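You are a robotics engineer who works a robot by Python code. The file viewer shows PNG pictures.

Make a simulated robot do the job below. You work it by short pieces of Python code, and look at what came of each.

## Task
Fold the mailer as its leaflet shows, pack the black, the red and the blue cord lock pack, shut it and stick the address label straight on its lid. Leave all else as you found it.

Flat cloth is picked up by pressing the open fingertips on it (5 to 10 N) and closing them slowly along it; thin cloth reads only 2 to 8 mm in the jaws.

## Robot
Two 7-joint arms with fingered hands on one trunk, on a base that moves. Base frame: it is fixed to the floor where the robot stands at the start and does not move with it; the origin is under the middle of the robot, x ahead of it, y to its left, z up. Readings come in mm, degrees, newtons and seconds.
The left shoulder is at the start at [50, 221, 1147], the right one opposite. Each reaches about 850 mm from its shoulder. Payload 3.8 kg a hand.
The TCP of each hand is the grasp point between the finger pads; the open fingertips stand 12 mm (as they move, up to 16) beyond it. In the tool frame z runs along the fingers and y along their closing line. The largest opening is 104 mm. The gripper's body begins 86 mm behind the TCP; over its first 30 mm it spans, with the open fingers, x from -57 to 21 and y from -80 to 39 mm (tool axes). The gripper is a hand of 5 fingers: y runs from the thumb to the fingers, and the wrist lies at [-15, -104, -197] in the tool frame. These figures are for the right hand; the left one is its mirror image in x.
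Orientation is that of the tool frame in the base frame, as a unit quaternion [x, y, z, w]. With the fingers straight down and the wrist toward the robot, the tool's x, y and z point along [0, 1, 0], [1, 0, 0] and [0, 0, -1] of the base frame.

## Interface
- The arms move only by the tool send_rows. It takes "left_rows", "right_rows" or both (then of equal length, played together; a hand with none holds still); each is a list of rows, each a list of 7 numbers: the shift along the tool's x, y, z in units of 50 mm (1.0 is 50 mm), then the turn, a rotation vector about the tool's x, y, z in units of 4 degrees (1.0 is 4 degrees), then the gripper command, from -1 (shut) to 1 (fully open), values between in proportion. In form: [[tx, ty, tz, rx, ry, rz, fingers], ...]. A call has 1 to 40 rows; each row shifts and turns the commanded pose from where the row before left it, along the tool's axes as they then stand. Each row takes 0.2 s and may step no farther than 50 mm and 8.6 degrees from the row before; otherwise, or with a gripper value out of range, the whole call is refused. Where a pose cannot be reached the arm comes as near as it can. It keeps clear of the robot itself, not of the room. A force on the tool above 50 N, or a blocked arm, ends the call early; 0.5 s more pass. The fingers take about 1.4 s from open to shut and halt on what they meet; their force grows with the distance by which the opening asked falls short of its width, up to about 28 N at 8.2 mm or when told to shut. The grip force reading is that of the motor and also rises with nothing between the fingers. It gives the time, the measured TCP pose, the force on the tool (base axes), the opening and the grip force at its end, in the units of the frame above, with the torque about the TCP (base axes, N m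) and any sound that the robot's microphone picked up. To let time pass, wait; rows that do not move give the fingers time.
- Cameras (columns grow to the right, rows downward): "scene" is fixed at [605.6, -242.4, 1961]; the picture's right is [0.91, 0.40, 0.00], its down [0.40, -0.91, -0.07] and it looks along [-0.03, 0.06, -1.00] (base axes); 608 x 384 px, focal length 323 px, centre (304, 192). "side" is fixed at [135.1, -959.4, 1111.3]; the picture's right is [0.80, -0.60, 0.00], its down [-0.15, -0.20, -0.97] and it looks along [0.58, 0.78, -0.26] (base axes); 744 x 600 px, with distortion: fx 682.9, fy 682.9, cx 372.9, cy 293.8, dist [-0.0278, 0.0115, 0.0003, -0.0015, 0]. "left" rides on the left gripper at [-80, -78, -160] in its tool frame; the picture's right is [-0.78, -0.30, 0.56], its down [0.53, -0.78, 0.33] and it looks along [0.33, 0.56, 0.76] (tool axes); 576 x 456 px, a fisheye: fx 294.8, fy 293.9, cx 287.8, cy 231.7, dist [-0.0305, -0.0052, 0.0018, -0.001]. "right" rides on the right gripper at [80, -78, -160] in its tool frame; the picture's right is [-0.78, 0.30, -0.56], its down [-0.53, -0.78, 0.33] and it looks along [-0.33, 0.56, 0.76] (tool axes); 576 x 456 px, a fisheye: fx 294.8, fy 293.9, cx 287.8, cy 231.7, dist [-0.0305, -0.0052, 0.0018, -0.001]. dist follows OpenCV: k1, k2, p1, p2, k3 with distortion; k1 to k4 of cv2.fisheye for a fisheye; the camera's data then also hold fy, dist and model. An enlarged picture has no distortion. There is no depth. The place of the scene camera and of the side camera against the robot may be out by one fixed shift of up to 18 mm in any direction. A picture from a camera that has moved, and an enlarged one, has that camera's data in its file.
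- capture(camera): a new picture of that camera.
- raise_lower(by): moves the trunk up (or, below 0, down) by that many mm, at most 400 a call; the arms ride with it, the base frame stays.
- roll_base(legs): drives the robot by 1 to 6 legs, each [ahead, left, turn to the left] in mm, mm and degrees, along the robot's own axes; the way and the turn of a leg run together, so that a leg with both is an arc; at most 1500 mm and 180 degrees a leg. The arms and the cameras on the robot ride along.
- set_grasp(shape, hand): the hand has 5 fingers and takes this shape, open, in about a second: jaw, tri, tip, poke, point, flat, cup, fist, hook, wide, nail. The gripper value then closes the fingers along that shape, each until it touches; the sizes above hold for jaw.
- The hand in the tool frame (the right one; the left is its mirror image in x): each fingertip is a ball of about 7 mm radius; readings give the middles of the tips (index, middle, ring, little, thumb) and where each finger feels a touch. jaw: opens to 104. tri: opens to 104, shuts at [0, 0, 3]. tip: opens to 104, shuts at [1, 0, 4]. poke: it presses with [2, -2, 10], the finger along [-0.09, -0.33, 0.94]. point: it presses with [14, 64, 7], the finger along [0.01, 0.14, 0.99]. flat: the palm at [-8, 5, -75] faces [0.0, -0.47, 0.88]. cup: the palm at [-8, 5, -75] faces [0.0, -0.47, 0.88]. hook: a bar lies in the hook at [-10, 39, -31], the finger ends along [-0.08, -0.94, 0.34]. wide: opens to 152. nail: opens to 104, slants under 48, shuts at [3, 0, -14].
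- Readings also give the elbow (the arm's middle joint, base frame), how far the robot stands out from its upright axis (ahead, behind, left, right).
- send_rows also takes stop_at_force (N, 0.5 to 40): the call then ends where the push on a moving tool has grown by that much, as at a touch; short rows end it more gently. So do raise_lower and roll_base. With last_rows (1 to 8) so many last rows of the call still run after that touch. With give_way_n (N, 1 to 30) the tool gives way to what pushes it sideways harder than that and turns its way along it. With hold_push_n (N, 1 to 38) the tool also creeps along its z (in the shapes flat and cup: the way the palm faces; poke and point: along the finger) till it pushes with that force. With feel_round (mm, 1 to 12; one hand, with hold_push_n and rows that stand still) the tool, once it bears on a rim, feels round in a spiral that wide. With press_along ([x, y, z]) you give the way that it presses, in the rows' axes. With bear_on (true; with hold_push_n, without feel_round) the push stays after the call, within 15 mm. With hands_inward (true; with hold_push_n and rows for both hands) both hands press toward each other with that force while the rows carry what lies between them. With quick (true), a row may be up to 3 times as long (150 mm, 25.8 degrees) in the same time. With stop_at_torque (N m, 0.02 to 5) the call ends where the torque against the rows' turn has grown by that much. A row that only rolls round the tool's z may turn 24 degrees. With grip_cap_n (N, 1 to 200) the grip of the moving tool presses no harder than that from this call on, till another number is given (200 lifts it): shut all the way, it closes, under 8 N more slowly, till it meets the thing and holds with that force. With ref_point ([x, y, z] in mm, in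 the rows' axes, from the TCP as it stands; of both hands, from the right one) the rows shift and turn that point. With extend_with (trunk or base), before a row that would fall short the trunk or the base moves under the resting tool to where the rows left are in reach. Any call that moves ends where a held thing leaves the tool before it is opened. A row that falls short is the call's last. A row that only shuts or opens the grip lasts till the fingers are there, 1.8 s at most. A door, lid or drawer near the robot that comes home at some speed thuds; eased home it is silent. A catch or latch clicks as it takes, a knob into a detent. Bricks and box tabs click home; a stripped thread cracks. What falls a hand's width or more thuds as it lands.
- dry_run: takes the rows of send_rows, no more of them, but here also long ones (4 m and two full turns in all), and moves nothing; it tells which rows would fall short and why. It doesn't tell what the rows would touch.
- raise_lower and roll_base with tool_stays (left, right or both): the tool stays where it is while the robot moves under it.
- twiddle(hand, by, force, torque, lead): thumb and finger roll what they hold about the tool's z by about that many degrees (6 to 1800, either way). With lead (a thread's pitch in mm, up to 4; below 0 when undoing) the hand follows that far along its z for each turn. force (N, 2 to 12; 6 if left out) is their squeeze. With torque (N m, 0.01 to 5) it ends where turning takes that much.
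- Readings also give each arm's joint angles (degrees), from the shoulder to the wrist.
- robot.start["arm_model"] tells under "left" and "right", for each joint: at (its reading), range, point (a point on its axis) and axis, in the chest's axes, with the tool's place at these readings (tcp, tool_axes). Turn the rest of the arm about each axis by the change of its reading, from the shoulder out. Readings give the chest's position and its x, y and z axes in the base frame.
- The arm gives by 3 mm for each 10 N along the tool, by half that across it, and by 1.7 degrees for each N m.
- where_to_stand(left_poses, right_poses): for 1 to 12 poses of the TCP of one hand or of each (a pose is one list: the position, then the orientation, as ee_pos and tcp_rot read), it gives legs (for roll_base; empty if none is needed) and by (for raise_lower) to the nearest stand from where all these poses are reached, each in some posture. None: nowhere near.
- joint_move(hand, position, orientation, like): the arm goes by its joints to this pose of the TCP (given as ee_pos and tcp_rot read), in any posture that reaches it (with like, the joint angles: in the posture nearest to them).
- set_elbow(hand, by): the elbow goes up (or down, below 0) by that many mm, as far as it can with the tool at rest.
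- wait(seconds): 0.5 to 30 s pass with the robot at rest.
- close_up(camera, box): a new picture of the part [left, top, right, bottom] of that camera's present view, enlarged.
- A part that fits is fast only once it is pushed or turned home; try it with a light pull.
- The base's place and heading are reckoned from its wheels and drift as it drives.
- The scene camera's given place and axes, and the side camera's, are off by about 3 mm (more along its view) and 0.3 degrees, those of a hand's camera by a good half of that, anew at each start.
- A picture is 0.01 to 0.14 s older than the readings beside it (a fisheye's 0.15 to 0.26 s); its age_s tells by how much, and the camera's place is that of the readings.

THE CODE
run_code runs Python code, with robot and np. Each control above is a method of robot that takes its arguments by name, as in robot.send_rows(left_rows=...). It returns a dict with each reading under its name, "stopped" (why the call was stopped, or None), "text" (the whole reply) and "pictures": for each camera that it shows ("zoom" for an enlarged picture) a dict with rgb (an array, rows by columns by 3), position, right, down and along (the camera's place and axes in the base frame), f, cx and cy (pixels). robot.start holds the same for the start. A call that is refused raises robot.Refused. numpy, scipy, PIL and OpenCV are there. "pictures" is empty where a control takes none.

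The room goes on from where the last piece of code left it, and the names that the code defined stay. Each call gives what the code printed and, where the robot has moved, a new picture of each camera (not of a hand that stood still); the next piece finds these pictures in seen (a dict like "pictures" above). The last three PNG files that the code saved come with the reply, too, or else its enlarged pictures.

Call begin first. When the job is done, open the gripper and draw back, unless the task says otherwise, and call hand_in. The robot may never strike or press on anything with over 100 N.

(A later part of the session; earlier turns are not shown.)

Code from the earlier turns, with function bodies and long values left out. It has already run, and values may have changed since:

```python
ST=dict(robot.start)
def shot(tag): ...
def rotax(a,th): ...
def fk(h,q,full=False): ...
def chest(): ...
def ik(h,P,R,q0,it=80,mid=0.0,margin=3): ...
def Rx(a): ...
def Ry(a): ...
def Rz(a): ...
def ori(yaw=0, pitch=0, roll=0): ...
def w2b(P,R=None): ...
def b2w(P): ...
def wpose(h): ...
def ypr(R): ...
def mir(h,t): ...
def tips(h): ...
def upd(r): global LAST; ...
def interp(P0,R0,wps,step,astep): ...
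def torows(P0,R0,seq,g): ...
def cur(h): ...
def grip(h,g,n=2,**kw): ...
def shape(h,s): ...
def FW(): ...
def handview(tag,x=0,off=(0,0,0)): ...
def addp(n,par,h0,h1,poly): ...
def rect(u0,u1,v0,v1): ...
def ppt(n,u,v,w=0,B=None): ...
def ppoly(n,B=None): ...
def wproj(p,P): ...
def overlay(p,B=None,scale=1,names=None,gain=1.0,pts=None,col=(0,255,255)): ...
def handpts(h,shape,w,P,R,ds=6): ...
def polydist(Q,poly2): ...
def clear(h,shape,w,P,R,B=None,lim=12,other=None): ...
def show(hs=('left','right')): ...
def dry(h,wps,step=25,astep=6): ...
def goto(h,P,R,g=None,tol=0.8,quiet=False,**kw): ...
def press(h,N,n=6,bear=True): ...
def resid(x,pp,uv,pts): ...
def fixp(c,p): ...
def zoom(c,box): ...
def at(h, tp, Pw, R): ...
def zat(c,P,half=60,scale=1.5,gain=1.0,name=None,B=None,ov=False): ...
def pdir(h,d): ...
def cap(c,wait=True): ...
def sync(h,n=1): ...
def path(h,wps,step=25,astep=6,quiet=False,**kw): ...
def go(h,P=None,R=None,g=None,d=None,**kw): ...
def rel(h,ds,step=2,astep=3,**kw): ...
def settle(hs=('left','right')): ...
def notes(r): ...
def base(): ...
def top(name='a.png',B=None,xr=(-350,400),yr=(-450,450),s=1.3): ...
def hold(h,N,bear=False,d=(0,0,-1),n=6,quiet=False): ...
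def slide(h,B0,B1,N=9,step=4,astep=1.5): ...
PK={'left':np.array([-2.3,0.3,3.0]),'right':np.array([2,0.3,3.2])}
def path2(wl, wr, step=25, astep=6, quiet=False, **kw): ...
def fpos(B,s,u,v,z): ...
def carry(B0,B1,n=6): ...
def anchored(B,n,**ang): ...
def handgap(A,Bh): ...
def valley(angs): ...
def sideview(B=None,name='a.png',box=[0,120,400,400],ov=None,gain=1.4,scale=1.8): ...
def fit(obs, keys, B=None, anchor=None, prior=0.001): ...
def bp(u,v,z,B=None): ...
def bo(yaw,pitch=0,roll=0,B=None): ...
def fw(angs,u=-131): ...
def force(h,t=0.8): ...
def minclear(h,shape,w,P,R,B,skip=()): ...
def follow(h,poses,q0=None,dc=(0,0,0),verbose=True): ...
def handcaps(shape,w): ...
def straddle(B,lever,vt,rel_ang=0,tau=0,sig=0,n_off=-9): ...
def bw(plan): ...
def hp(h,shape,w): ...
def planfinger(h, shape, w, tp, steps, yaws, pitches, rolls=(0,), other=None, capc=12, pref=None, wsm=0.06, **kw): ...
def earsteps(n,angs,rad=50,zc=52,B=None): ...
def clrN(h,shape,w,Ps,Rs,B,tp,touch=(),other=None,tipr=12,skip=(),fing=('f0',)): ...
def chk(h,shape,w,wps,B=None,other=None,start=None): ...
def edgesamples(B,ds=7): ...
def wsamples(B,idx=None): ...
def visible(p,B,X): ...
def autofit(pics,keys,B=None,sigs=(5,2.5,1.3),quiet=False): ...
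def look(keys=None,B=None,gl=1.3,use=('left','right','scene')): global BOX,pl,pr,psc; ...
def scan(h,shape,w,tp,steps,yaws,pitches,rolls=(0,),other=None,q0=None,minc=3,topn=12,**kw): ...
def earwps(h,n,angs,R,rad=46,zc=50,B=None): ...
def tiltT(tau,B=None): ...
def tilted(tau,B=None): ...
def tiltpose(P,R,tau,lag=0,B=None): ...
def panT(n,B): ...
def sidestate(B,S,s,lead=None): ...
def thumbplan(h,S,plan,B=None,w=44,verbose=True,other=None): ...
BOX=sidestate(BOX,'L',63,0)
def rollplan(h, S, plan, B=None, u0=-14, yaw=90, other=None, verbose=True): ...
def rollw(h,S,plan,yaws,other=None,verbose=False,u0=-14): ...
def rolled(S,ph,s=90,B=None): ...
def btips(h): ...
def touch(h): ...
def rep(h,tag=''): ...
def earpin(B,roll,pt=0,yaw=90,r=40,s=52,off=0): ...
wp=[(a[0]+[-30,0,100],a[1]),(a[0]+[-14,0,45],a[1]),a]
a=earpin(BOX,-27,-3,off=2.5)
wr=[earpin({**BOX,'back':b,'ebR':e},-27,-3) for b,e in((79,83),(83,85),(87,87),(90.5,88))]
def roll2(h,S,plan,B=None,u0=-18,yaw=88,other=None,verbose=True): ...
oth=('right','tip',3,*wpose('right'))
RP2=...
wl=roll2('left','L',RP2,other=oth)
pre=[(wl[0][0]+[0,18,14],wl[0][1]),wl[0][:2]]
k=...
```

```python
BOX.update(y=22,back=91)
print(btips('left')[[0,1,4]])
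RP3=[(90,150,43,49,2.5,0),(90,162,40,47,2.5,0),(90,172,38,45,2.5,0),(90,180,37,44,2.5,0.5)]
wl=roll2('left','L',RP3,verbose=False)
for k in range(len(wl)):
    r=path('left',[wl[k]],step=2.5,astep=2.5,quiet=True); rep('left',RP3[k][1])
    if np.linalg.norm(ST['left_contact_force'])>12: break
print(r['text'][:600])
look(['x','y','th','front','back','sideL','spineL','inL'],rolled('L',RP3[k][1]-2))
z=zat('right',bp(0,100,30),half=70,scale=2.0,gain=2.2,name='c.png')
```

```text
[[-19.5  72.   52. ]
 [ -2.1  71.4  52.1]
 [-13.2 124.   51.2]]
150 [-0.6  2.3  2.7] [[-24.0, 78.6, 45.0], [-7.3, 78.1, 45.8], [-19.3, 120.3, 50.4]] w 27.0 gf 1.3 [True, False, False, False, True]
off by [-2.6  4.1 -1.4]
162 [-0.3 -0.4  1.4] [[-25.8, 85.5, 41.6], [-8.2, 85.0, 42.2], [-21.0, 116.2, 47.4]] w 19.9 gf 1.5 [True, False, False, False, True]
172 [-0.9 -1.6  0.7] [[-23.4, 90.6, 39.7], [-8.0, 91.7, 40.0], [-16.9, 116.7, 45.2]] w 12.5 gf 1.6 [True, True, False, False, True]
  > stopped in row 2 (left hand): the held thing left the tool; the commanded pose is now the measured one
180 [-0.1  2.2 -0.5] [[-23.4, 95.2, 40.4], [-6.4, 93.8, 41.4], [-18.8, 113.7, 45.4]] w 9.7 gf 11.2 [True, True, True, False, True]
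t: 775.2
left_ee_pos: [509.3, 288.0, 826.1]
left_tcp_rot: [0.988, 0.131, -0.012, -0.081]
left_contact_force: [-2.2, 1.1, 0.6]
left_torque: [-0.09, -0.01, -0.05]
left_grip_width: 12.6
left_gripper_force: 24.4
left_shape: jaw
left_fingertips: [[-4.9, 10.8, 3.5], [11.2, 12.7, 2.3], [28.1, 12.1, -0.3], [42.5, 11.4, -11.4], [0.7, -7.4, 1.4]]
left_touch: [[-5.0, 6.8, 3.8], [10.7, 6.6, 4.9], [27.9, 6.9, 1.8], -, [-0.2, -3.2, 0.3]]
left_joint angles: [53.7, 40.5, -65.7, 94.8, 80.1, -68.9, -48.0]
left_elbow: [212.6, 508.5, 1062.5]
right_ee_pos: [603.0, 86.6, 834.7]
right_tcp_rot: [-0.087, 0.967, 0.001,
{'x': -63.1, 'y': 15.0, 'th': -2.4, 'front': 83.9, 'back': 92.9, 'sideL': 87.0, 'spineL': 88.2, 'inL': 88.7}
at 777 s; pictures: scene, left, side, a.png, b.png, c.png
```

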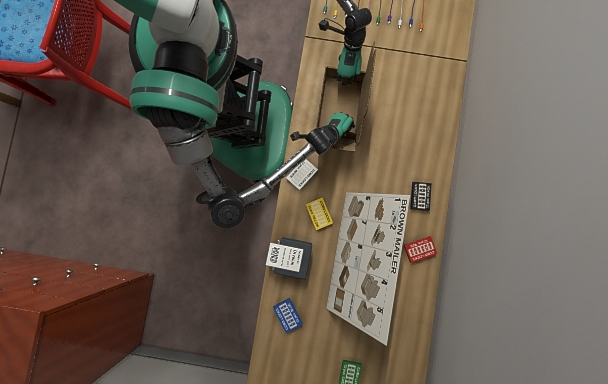

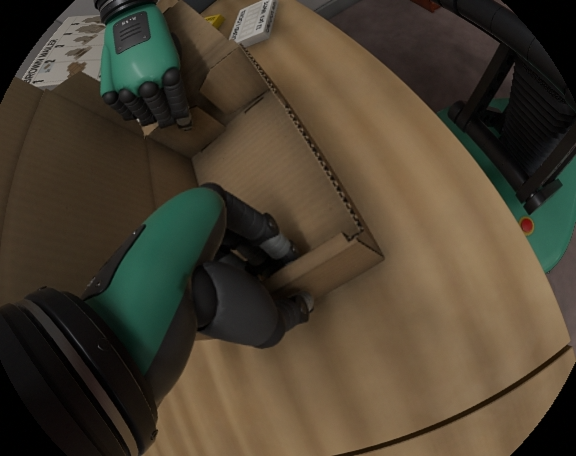

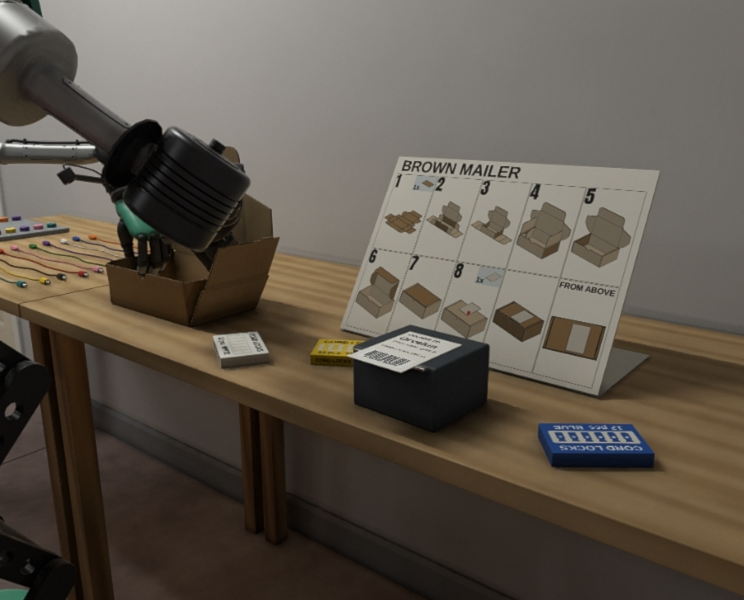

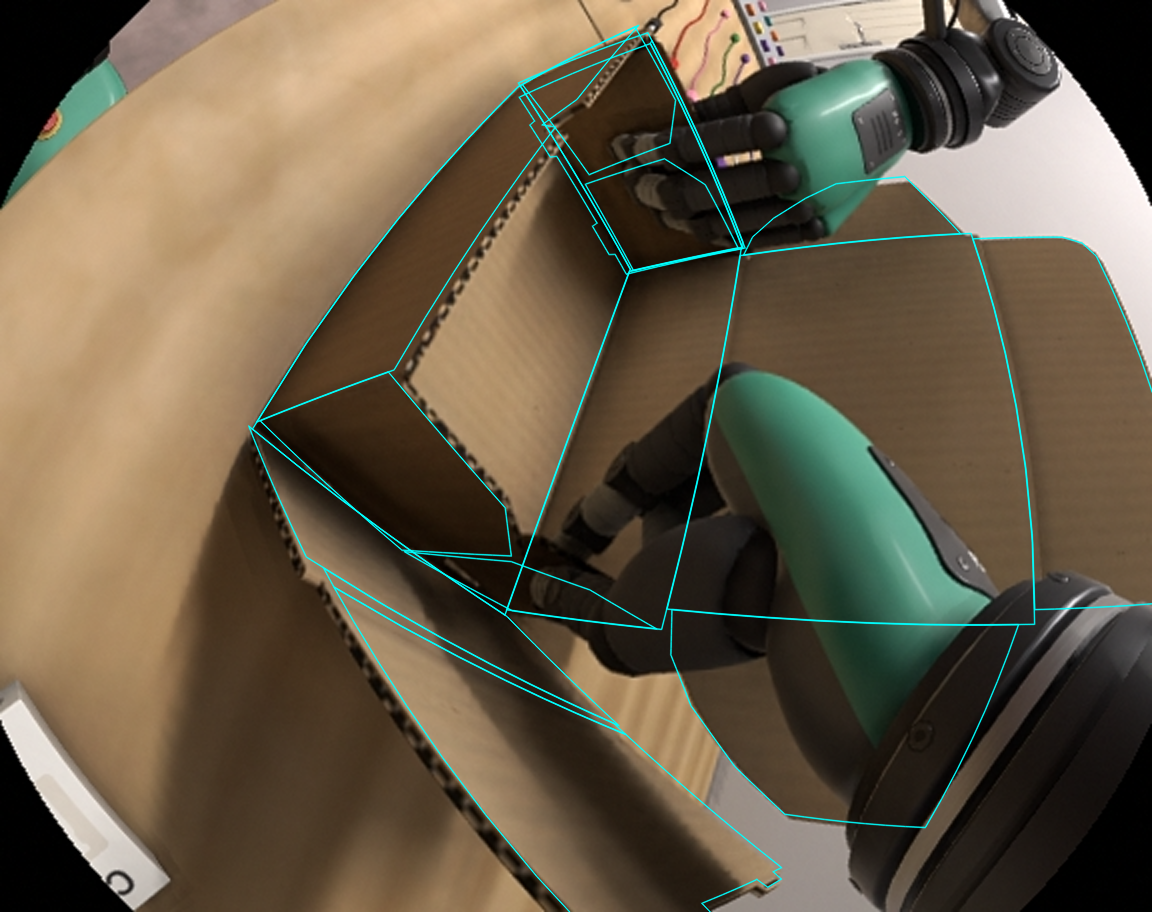

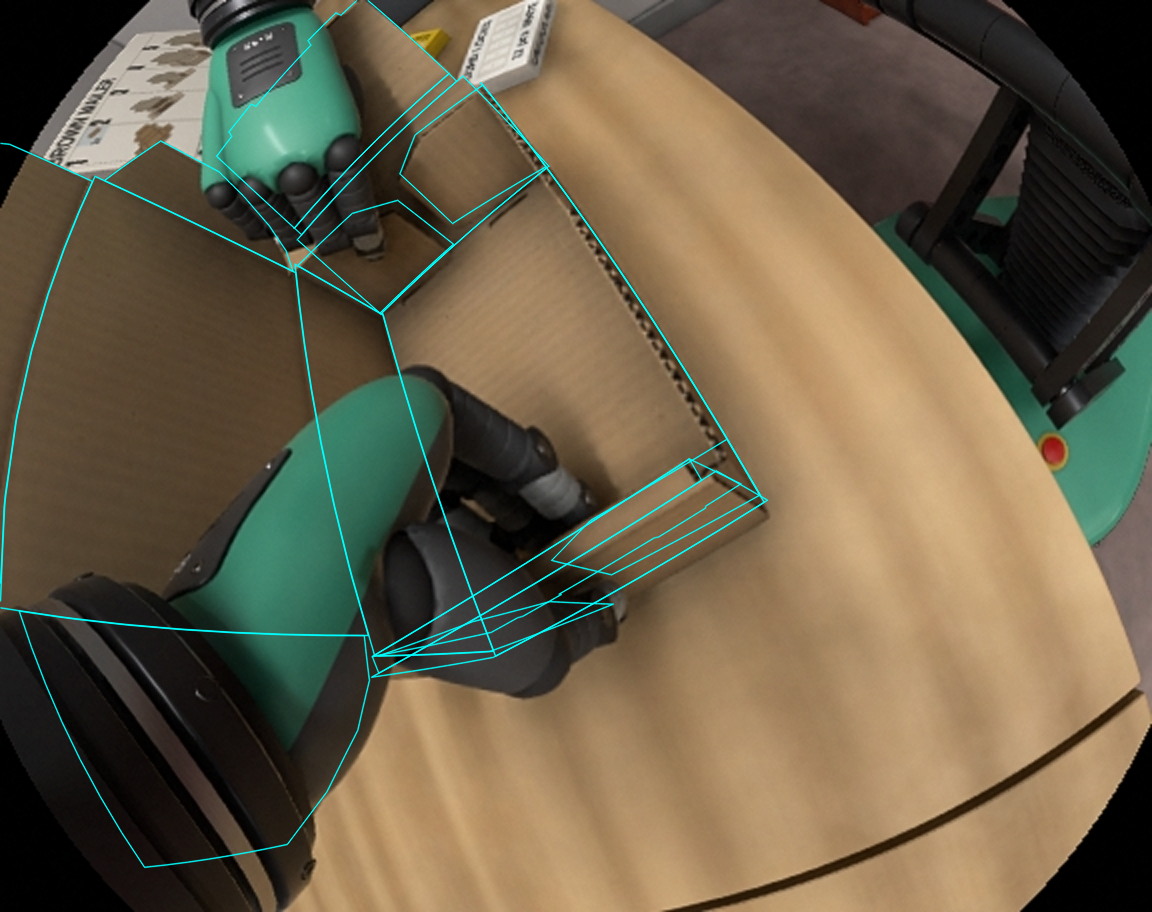

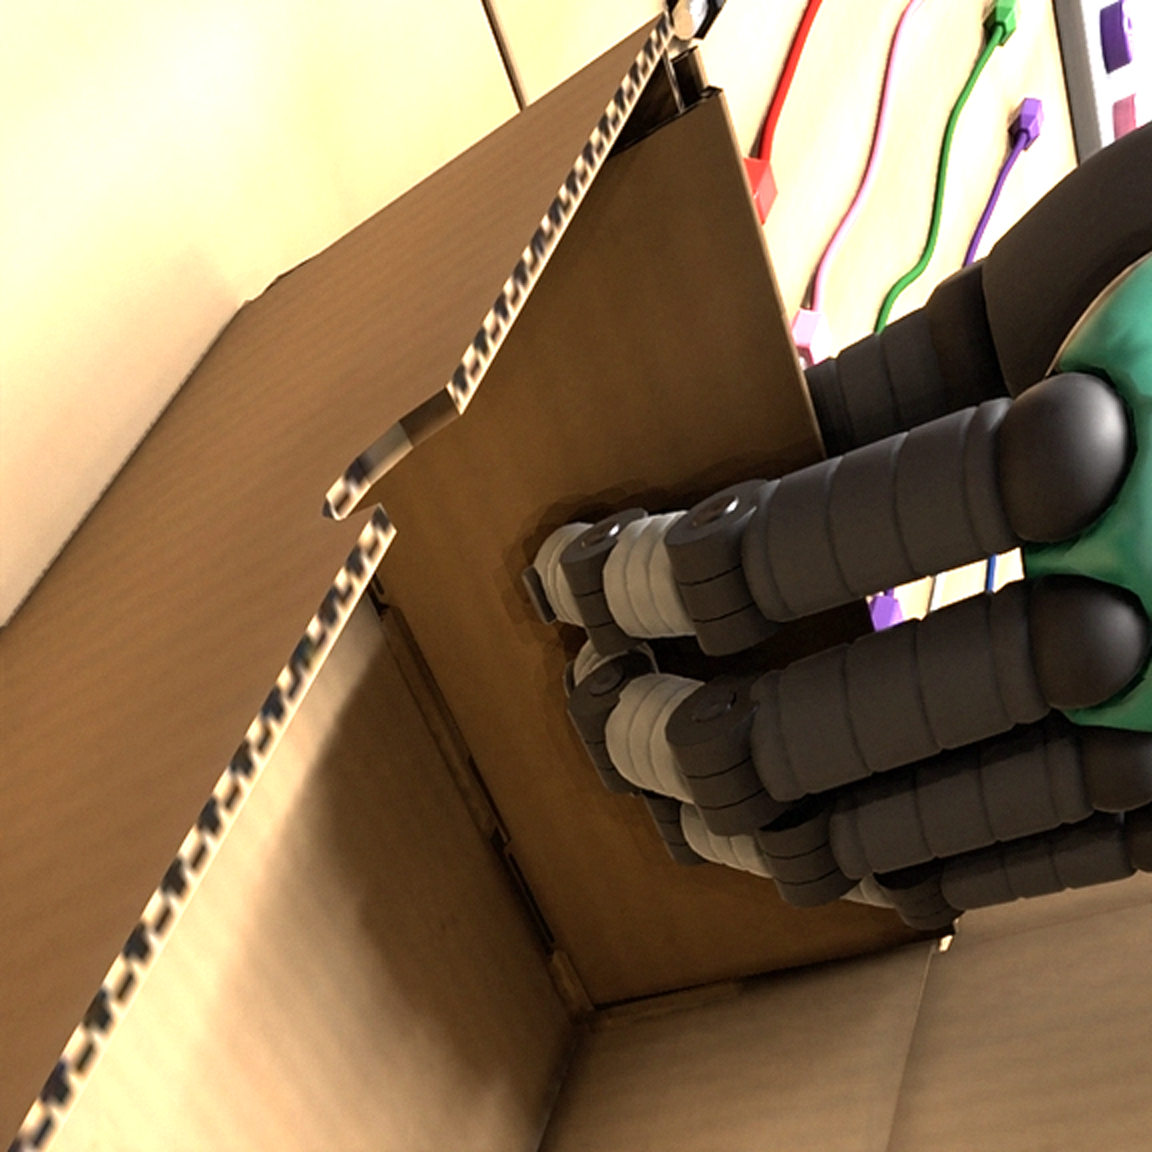

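```python
print(r['text'][600:]); print(r.keys())
z=zat('right',bp(20,106,3),half=38,scale=2.0,gain=3.0,name='a.png')
z=zat('left',bp(-62,108,72),half=38,scale=2.0,gain=2.0,name='b.png')
```

```text
 0.239]
right_contact_force: [0.8, -2.0, 10.2]
right_still pressing with: 11
right_torque: [0.05, -0.08, -0.11]
right_grip_width: 0.2
right_gripper_force: 27.7
right_shape: tip
right_fingertips: [[0.0, 6.1, 3.2], [-9.2, -2.1, -58.1], [-24.6, -4.8, -64.7], [-36.7, -6.0, -70.7], [0.1, -5.0, 1.3]]
right_touch: [[2.1, 2.9, 2.3], -, -, -, [0.5, 0.0, 1.3]]
right_joint angles: [31.5, 51.6, -49.5, 111.9, 55.7, -46.4, -46.5]
right_elbow: [377.1, -306.3, 1039.1]
left joints allow a turn about the tool's z of: [140.0, -160.0]
trunk travel left (down, up): [-285.0, 171.0]
robot x, y, heading: [118.3, 70.1, 17.1]
stands out: [510.0, 380.0, 468.0, 514.0]
chest position: [107.0, 66.5, 1213.4]
chest axes: [[0.9525, 0.2946, -0.0775], [-0.2955, 0.9553, -0.0006], [0.0739, 0.0234, 0.997]]
stopped in row 2 (left hand): the held thing left the tool; the commanded pose is now the measured one
dict_keys(['stopped', 'text', 't', 'left_ee_pos', 'left_tcp_rot', 'left_contact_force', 'left_torque', 'left_grip_width', 'left_gripper_force', 'left_shape', 'left_fingertips', 'left_touch', 'left_joint angles', 'left_elbow', 'right_ee_pos', 'right_tcp_rot', 'right_contact_force', 'right_still pressing with', 'right_torque', 'right_grip_width', 'right_gripper_force', 'right_shape', 'right_fingertips', 'right_touch', 'right_joint angles', 'right_elbow', "left joints allow a turn about the tool's z of", 'trunk travel left (down, up)', 'robot x, y, heading', 'stands out', 'chest position', 'chest axes', 'stopped in row 2 (left hand)', 'pictures'])
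at 778 s; pictures: scene, side, a.png, b.png
```

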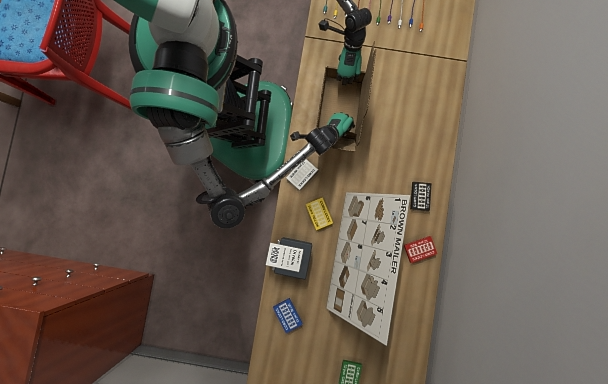

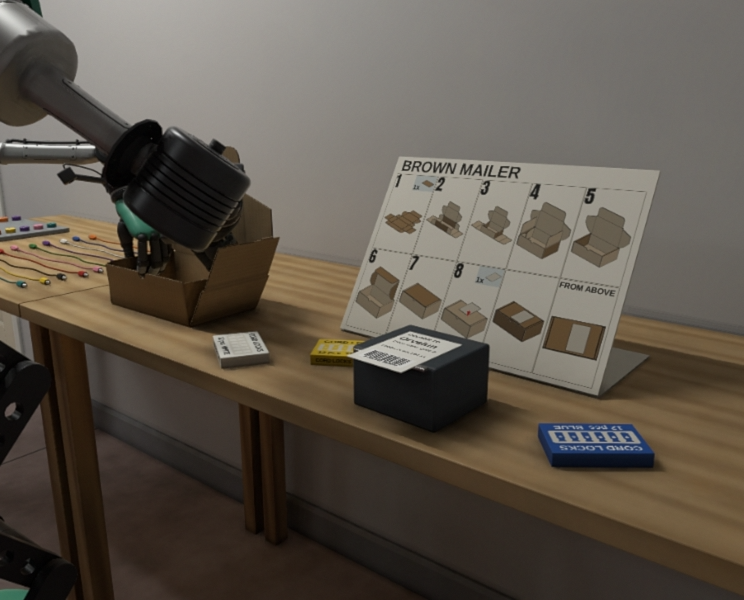

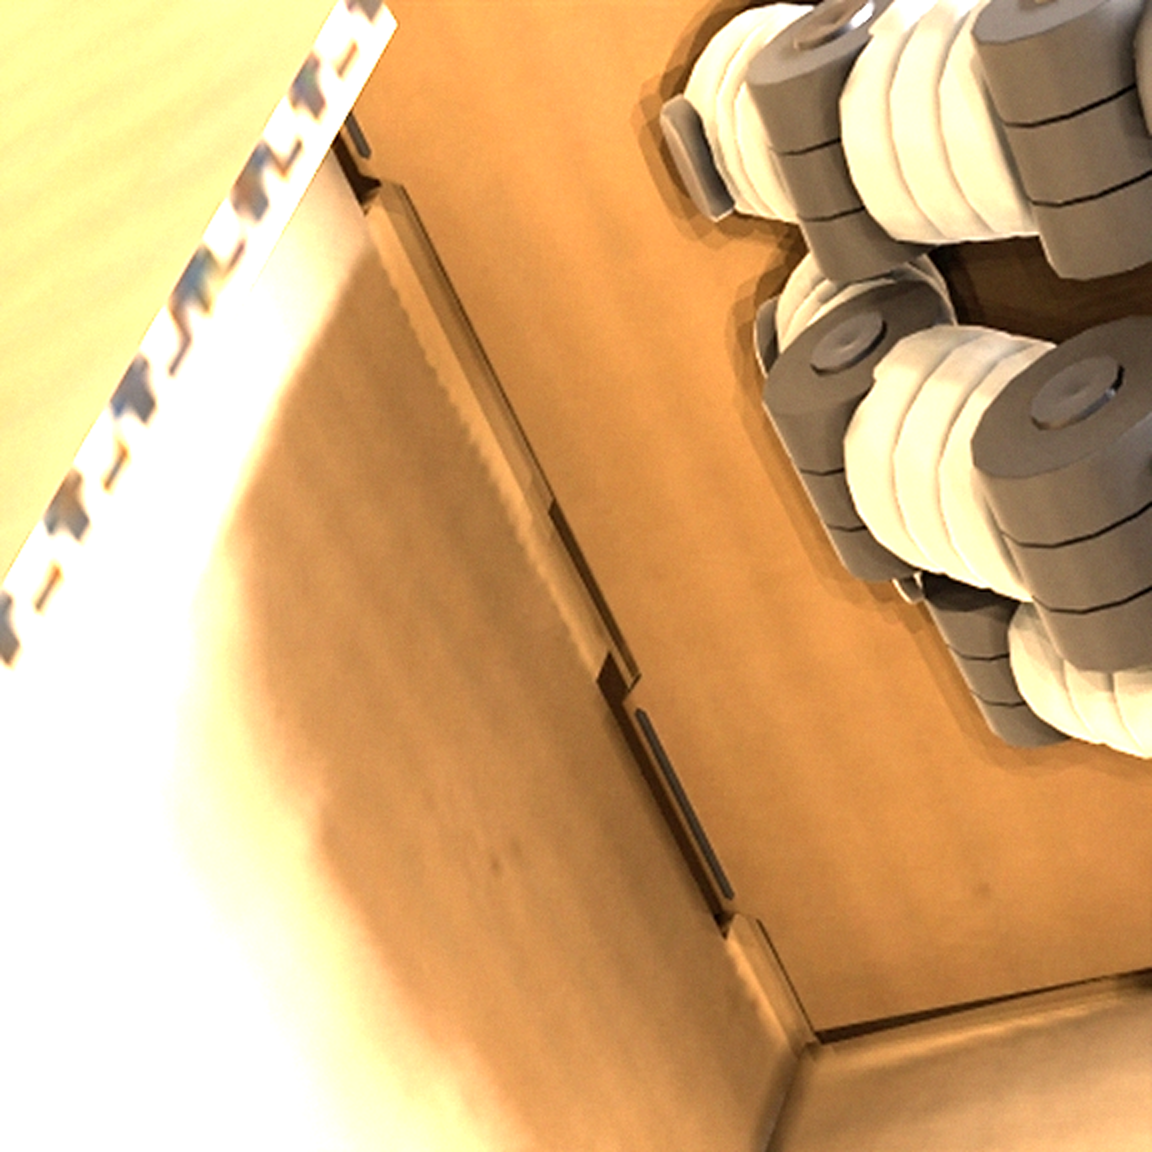

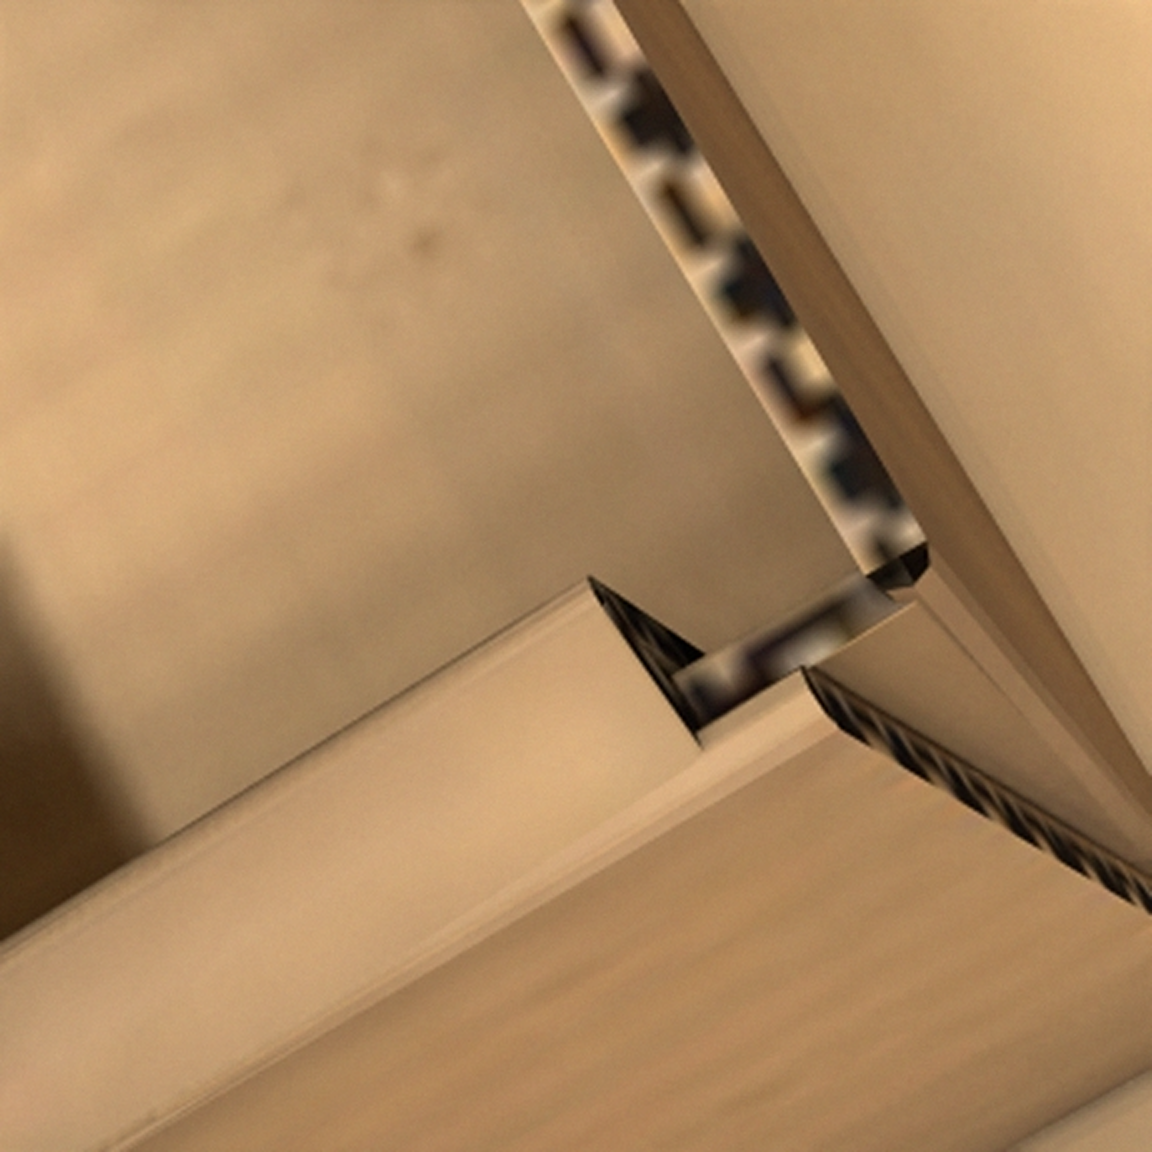

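```python
sync('left')
grip('left',-1,3); rep('left')
r=hold('left',16,n=8); rep('left')
z=zat('right',bp(20,106,3),half=38,scale=2.0,gain=2.5,name='a.png')
```

```text
[0.1 1.4 0. ] [[-20.2, 103.0, 39.8], [-3.0, 101.7, 39.5], [-13.4, 119.8, 46.4]] w 6.5 gf 24.6 [True, True, True, True, True]
L P [-70.7 127.7  43.4] ypr [-92.6  -9.3   0.2] F [-3.8  3.7 15.8] w 7.0 idx [-74.7 119.8  38.5] th [-70.3 137.5  42.7] el [-286  428  283] q [ 53  40 -66  95  80 -69 -48] {'touch': [[-4.1, 5.3, 3.7], [10.9, 4.9, 3.2], [26.8, 3.7, 1.5], None, [0.5, -4.0, 1.1]]}
 [-4.5  4.6 16.1] [[-16.0, 104.2, 38.5], [-1.0, 102.6, 39.1], [-12.3, 122.0, 42.7]] w 7.0 gf 25.4 [True, True, True, True, True]
at 782 s; pictures: scene, side, a.png
```

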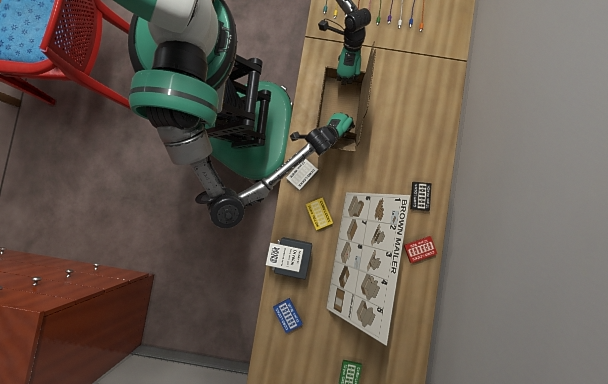

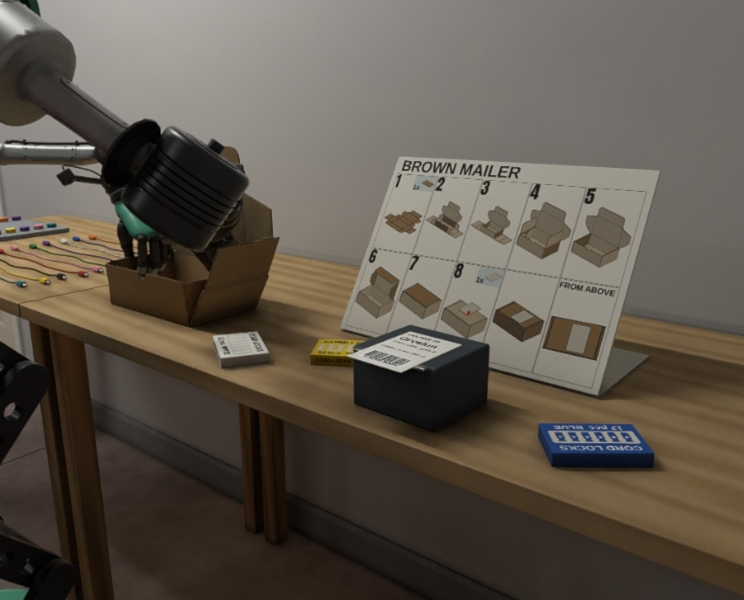

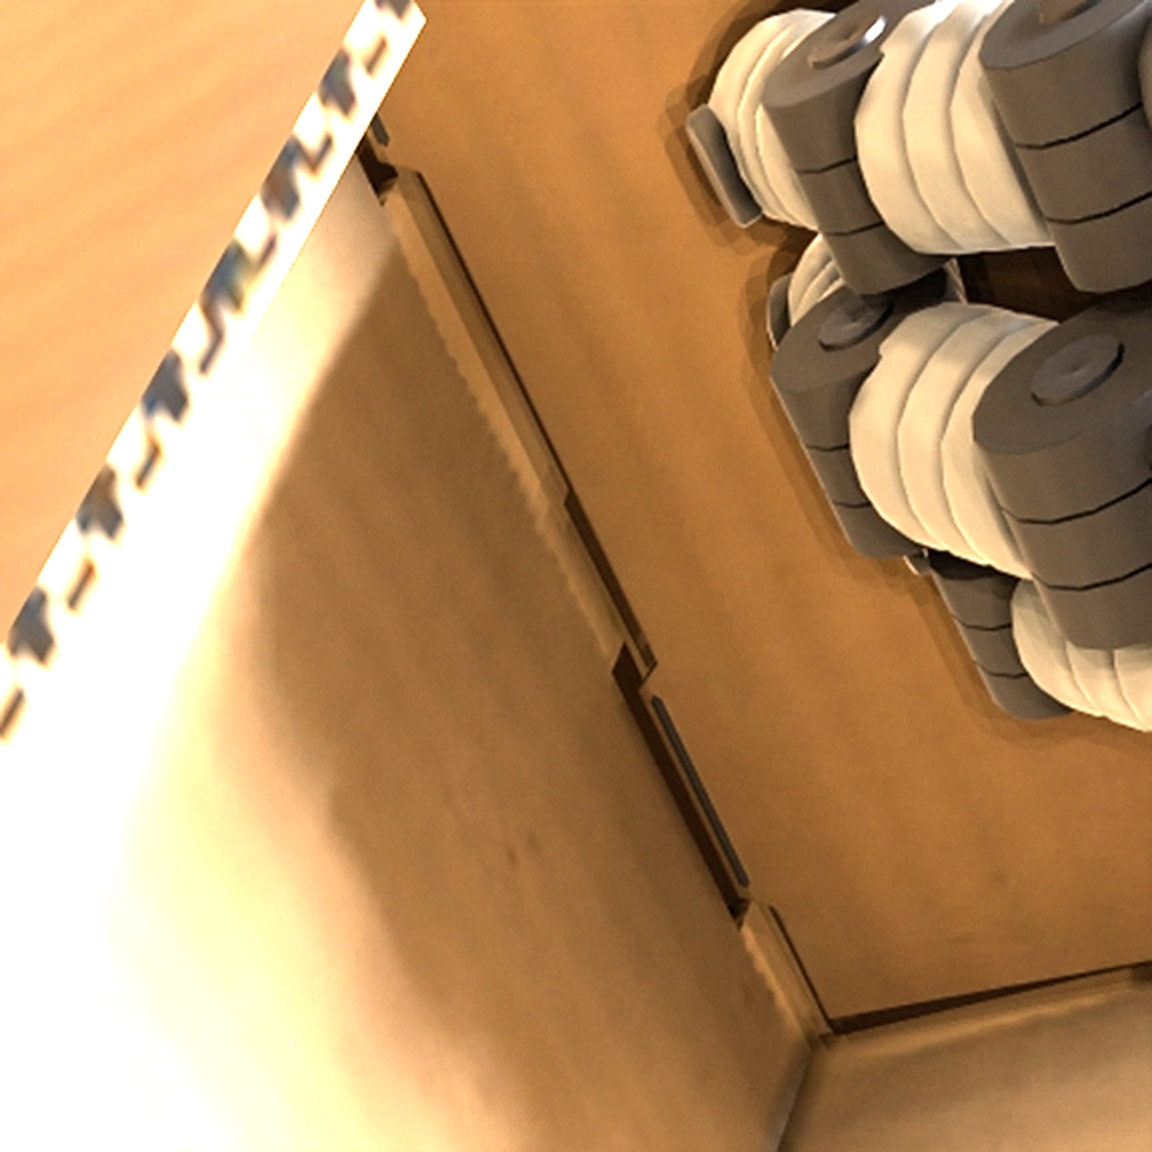

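```python
rel('left',[Rz(BOX['th'])@np.array([0,-3.0,0])],step=1.5,quiet=True); hold('left',14,bear=True); rep('left')
look(['x','y','th','front','sideL'],{**BOX,'spineL':55,'inL':126,'sideL':89,'back':91.5})
othL=('left','jaw',7,*wpose('left'))
B=dict(BOX); B['back']=86
for uu in(-52,-58):
    st=[(bp(uu,108,81+7.5+dz),B,('spineL','inL','sideL','front','efL')) for dz in(25,0)]
    print(uu); scan('right','poke',0,PK['right'],st,range(-30,61,10),range(0,46,5),(-20,-10,0,10,20),other=othL,topn=8,minc=-20)
```

```text
L P [-71.9 127.   44.7] ypr [-92.6  -9.6   0.1] F [-4.   7.5 13.3] w 6.9 idx [-75.8 119.2  39.8] th [-71.2 137.   44.3] el [-285  425  283] q [ 54  40 -66  95  80 -69 -48] {'touch': [[-3.6, 3.9, 4.1], [11.1, 3.2, 3.1], [27.3, 4.0, 0.8], None, [-0.4, -5.0, 1.5]]}
 [-4.7  7.  14.3] [[-17.1, 103.5, 39.8], [-1.6, 103.7, 40.2], [-13.2, 121.5, 44.3]] w 6.9 gf 24.9 [True, True, True, False, True]
{'x': -63.8, 'y': 16.3, 'th': -2.4, 'front': 86.0, 'sideL': 88.2}
-52
[-30.  45.  20.] clr 3.2 hand:f0 step 0 ikerr 0.0 margin 8 [  5 -15 -62  85 -89 -93 103] elz 140
[-30.  40.  20.] clr 3.1 hand:f0 step 0 ikerr 0.0 margin 9 [  4 -14 -62  89 -85 -91  99] elz 140
[-30.  35.  20.] clr 3.1 hand:f0 step 0 ikerr 0.0 margin 10 [  4 -13 -61  94 -80 -90  96] elz 139
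[-20.  45.  20.] clr 2.9 hand:f0 step 0 ikerr 0.0 margin 15 [  1  -8 -62  94 -88 -82  99] elz 141
[-20.  40.  20.] clr 2.9 hand:f0 step 0 ikerr 0.0 margin 16 [  1  -7 -61  98 -82 -80  95] elz 140
[-10.  45.  20.] clr 2.4 hand:f1 step 1 ikerr 0.0 margin 21 [ -3  -2 -59 102 -85 -69  96] elz 139
[-20.  45.  10.] clr 2.2 hand:palm step 0 ikerr 0.0 margin 13 [  3 -10 -63  93 -87 -84  89] elz 140
[-10.  45.  10.] clr 1.9 hand:f1 step 1 ikerr 0.0 margin 19 [ -1  -4 -60 101 -85 -72  85] elz 140
-58
[-20.  45.  20.] clr 8.0 hand:f0 step 0 ikerr 0.0 margin 15 [  0  -8 -62  95 -88 -82  99] elz 141
[-20.  40.  20.] clr 7.9 hand:f0 step 0 ikerr 0.0 margin 16 [  0  -7 -61  99 -83 -80  95] elz 141
[-10.  45.  10.] clr 7.9 hand:f0 step 0 ikerr 0.0 margin 19 [ -2  -4 -61 101 -86 -72  85] elz 140
[-10.  45.  20.] clr 7.8 hand:f0 step 0 ikerr 0.0 margin 21 [ -4  -2 -60 103 -86 -69  96] elz 139
[-30.  45.  20.] clr 7.1 hand:palm step 0 ikerr 0.0 margin 8 [  4 -15 -63  85 -90 -93 103] elz 140
[-30.  40.  20.] clr 7.0 hand:palm step 0 ikerr 0.0 margin 9 [  3 -14 -62  90 -85 -91  99] elz 140
[-30.  35.  20.] clr 6.8 hand:palm step 0 ikerr 0.0 margin 10 [  3 -13 -61  94 -80 -90  96] elz 139
[-30.  30.  20.] clr 6.8 hand:f1 step 1 ikerr 0.0 margin 11 [  3 -12 -60  98 -75 -89  92] elz 139
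at 785 s; pictures: scene, side, a.png, b.png, c.png
```

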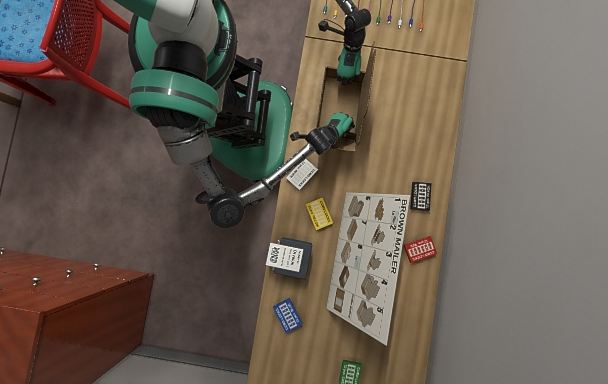

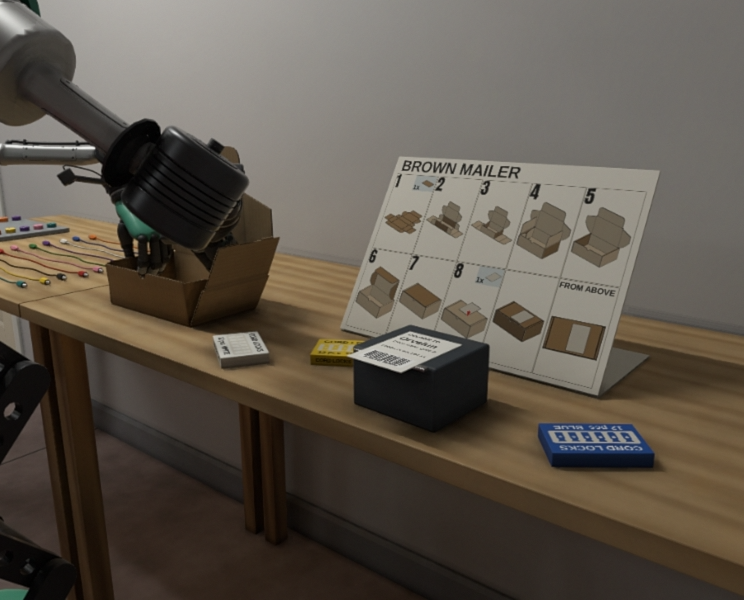

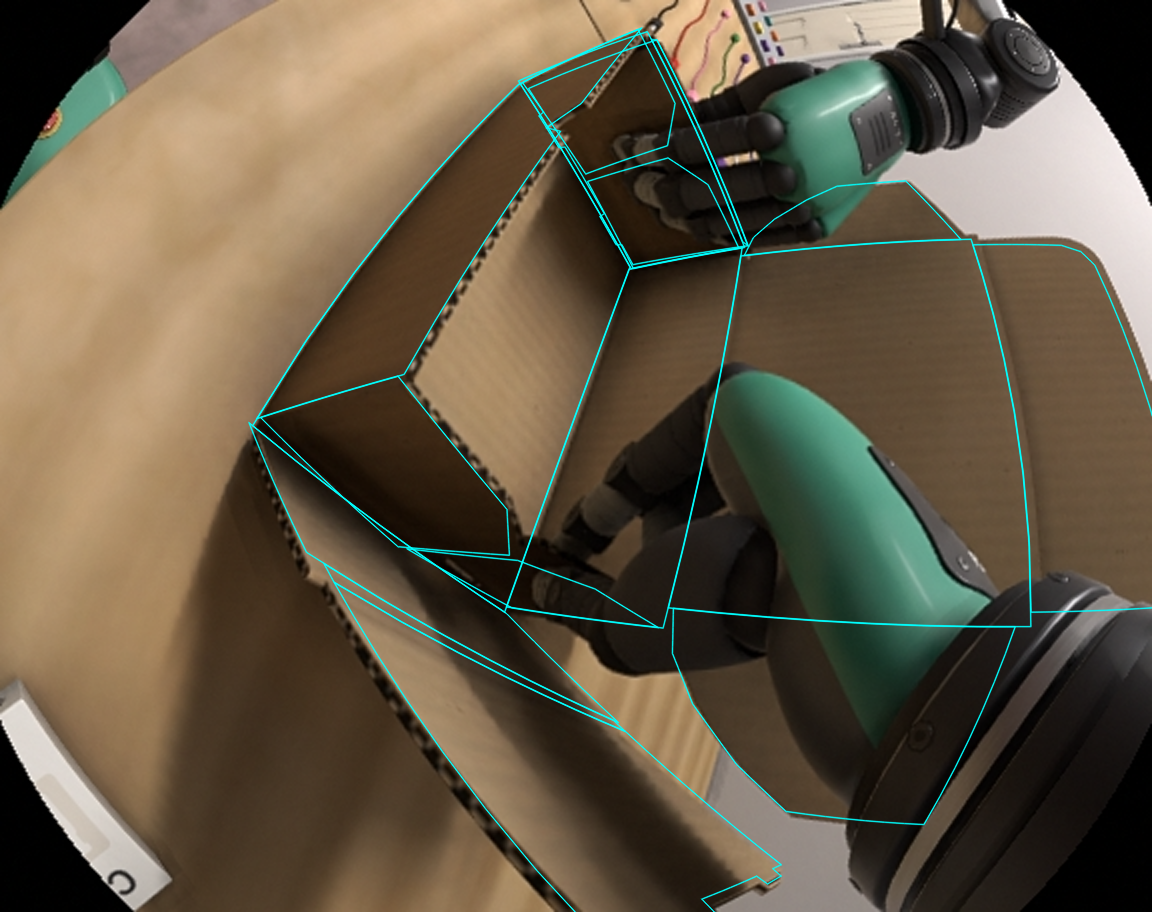

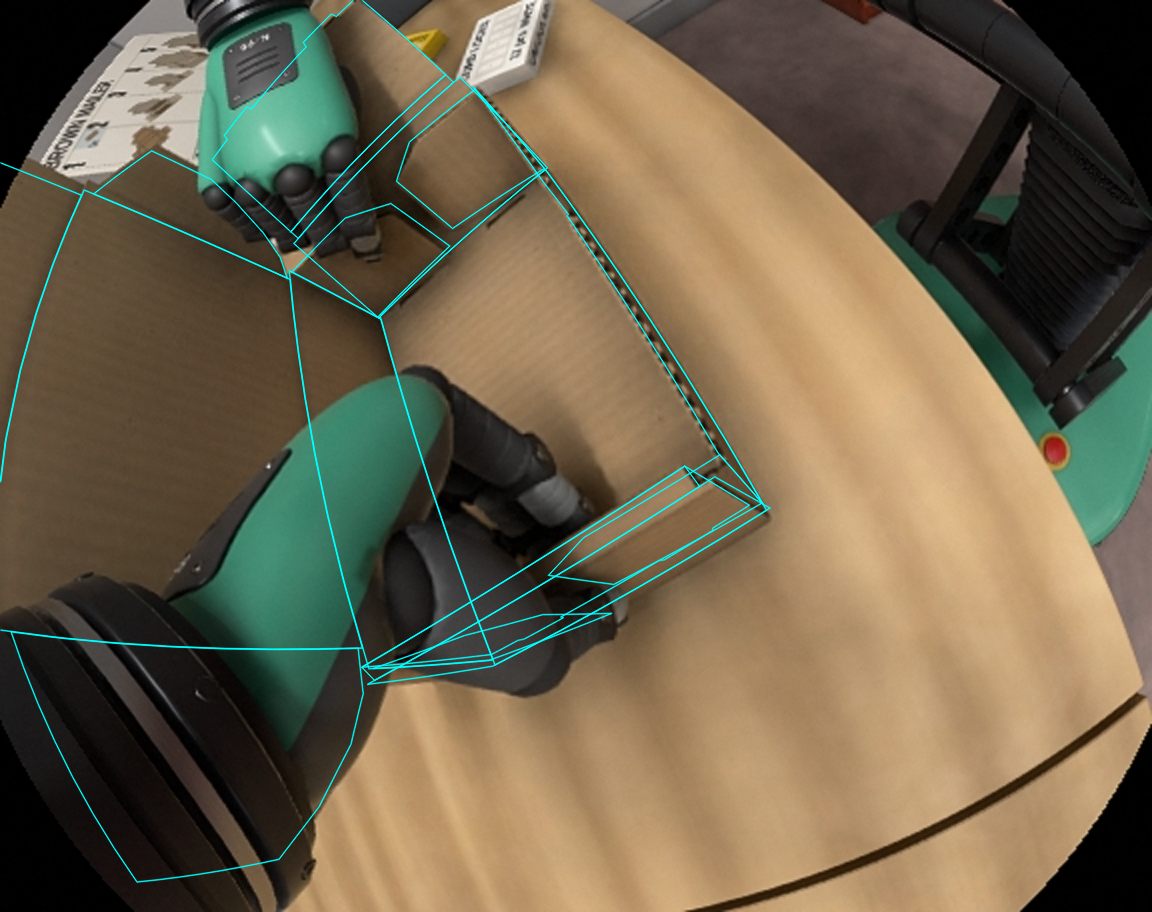

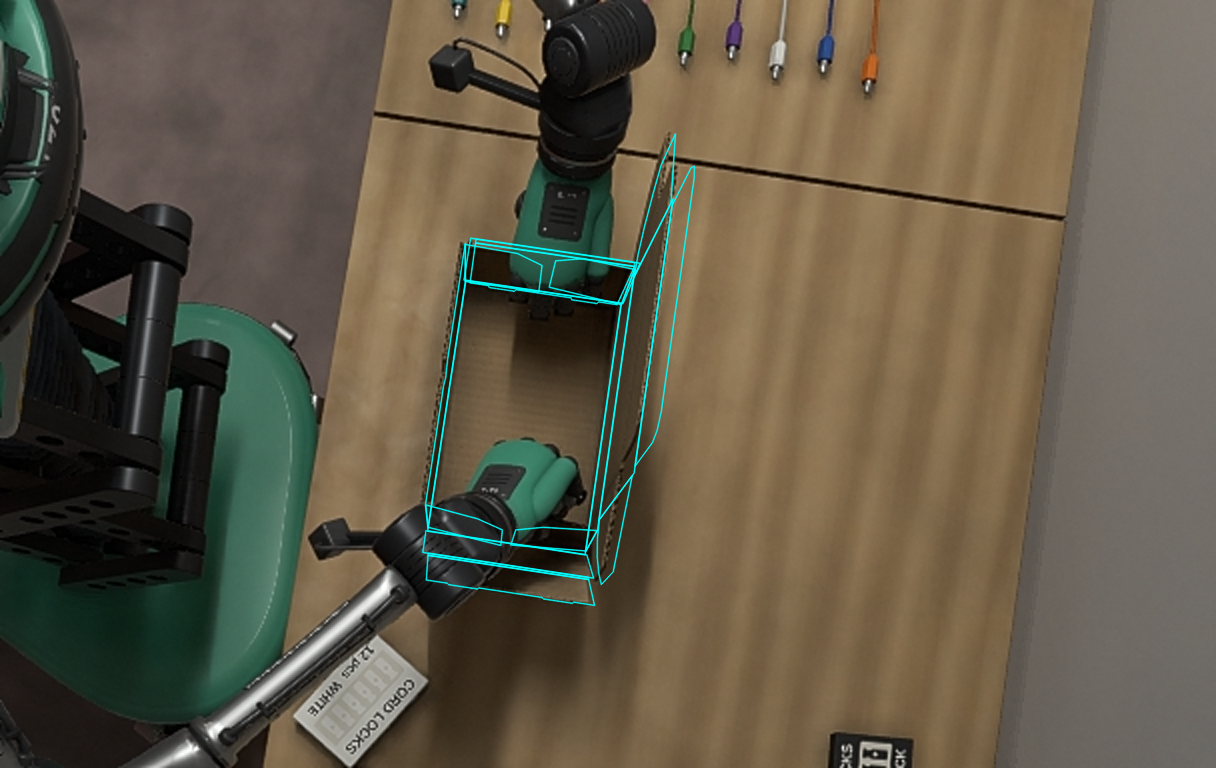

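```python
def ftpose(h,S,F,T,u0=-14,yaw=90,B=None):
    B=B or BOX; sg=1 if S=='L' else -1; F=np.array([u0,sg*F[0],F[1]],float); T=np.array([u0,sg*T[0],T[1]],float)
    d=np.linalg.norm(F-T); pt=np.degrees(np.arcsin((F[2]-T[2])/d)); w=max(d-14,0); R=bo(-sg*yaw,pt,0,B)
    return bp(*((F+T)/2),B)-R@np.array([0,0,4.]),R,w/52-1
BOX.update(y=17.5,sideL=90)
sync('left'); rel('left',[[0,1.5,4]],step=2,quiet=True); rep('left')
wl=[ftpose('left','L',F,T,-16) for F,T in [((88,42),(121,46)),((76,50),(121,51)),((66,66),(121,57)),((68,86),(121,63)),((86,101),(121,68))]]
follow('left',[x[:2] for x in wl+[ftpose('left','L',(107.5,92),(121,71),-16)]])
for x in wl:
    path('left',[x],step=4,astep=3,quiet=True,grip_cap_n=200); rep('left')
look(['x','y','th','front','sideL','spineL','inL'],{**BOX,'spineL':40,'inL':92})
z=zat('right',bp(-40,108,76),half=38,scale=2.0,gain=1.6,name='c.png')
```

```text
off by [-0.5 -1.  -4.2]
 [-0.4  3.8  5.9] [[-16.7, 101.5, 39.6], [-1.2, 101.6, 40.0], [-13.5, 118.7, 44.0]] w 6.9 gf 24.9 [True, True, True, True, True]
[ 53  41 -65  96  81 -67 -48] 0.0 0.0 el [-291.  431.  281.]
[ 50  42 -62  96  86 -65 -52] 0.0 0.0 el [-299.  437.  278.]
[ 45  44 -56  95  96 -62 -62] 0.0 0.0 el [-317.  445.  268.]
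[ 35  43 -44  92 108 -63 -76] 0.0 0.0 el [-342.  444.  245.]
[ 24  34 -27  81 119 -75 -91] 0.0 0.0 el [-369.  412.  203.]
[ 22  24 -15  68 122 -88 -99] 0.0 0.0 el [-370.  371.  180.]
off by [ 3.  -0.6 -7. ]
 [-0.2  0.1 -0.2] [[-21.5, 87.1, 35.1], [-5.1, 86.0, 33.4], [-15.8, 121.9, 39.3]] w 20.4 gf 0.1 [True, False, False, False, True]
off by [ 0.9 -1.3 -6.4]
 [ 0.1  1.1 -1.1] [[-22.0, 74.0, 43.0], [-3.9, 74.5, 44.3], [-15.5, 120.5, 44.8]] w 31.6 gf 0.1 [False, False, False, False, True]
off by [-0.8 -2.2 -6.5]
 [-0.7  1.7  0.7] [[-22.8, 63.5, 59.2], [-6.0, 63.0, 59.9], [-16.5, 121.1, 51.1]] w 41.7 gf 0.0 [False, False, False, False, True]
off by [ 1.4 -0.3 -6.2]
 [ 0.4  1.3 -0.2] [[-20.7, 68.2, 79.1], [-2.9, 67.9, 79.8], [-14.8, 122.1, 57.2]] w 44.1 gf 0.1 [False, False, False, False, True]
off by [-0.4 -1.6 -7.5]
 [ 0.4  0.6 -0.8] [[-22.9, 84.8, 93.1], [-5.8, 84.4, 92.8], [-16.2, 120.6, 60.0]] w 34.0 gf 0.2 []
{'x': -67.2, 'y': 11.6, 'th': -1.2, 'front': 87.2, 'sideL': 88.8, 'spineL': 44.4, 'inL': 96.0}
at 797 s; pictures: scene, left, side, a.png, b.png, c.png
```

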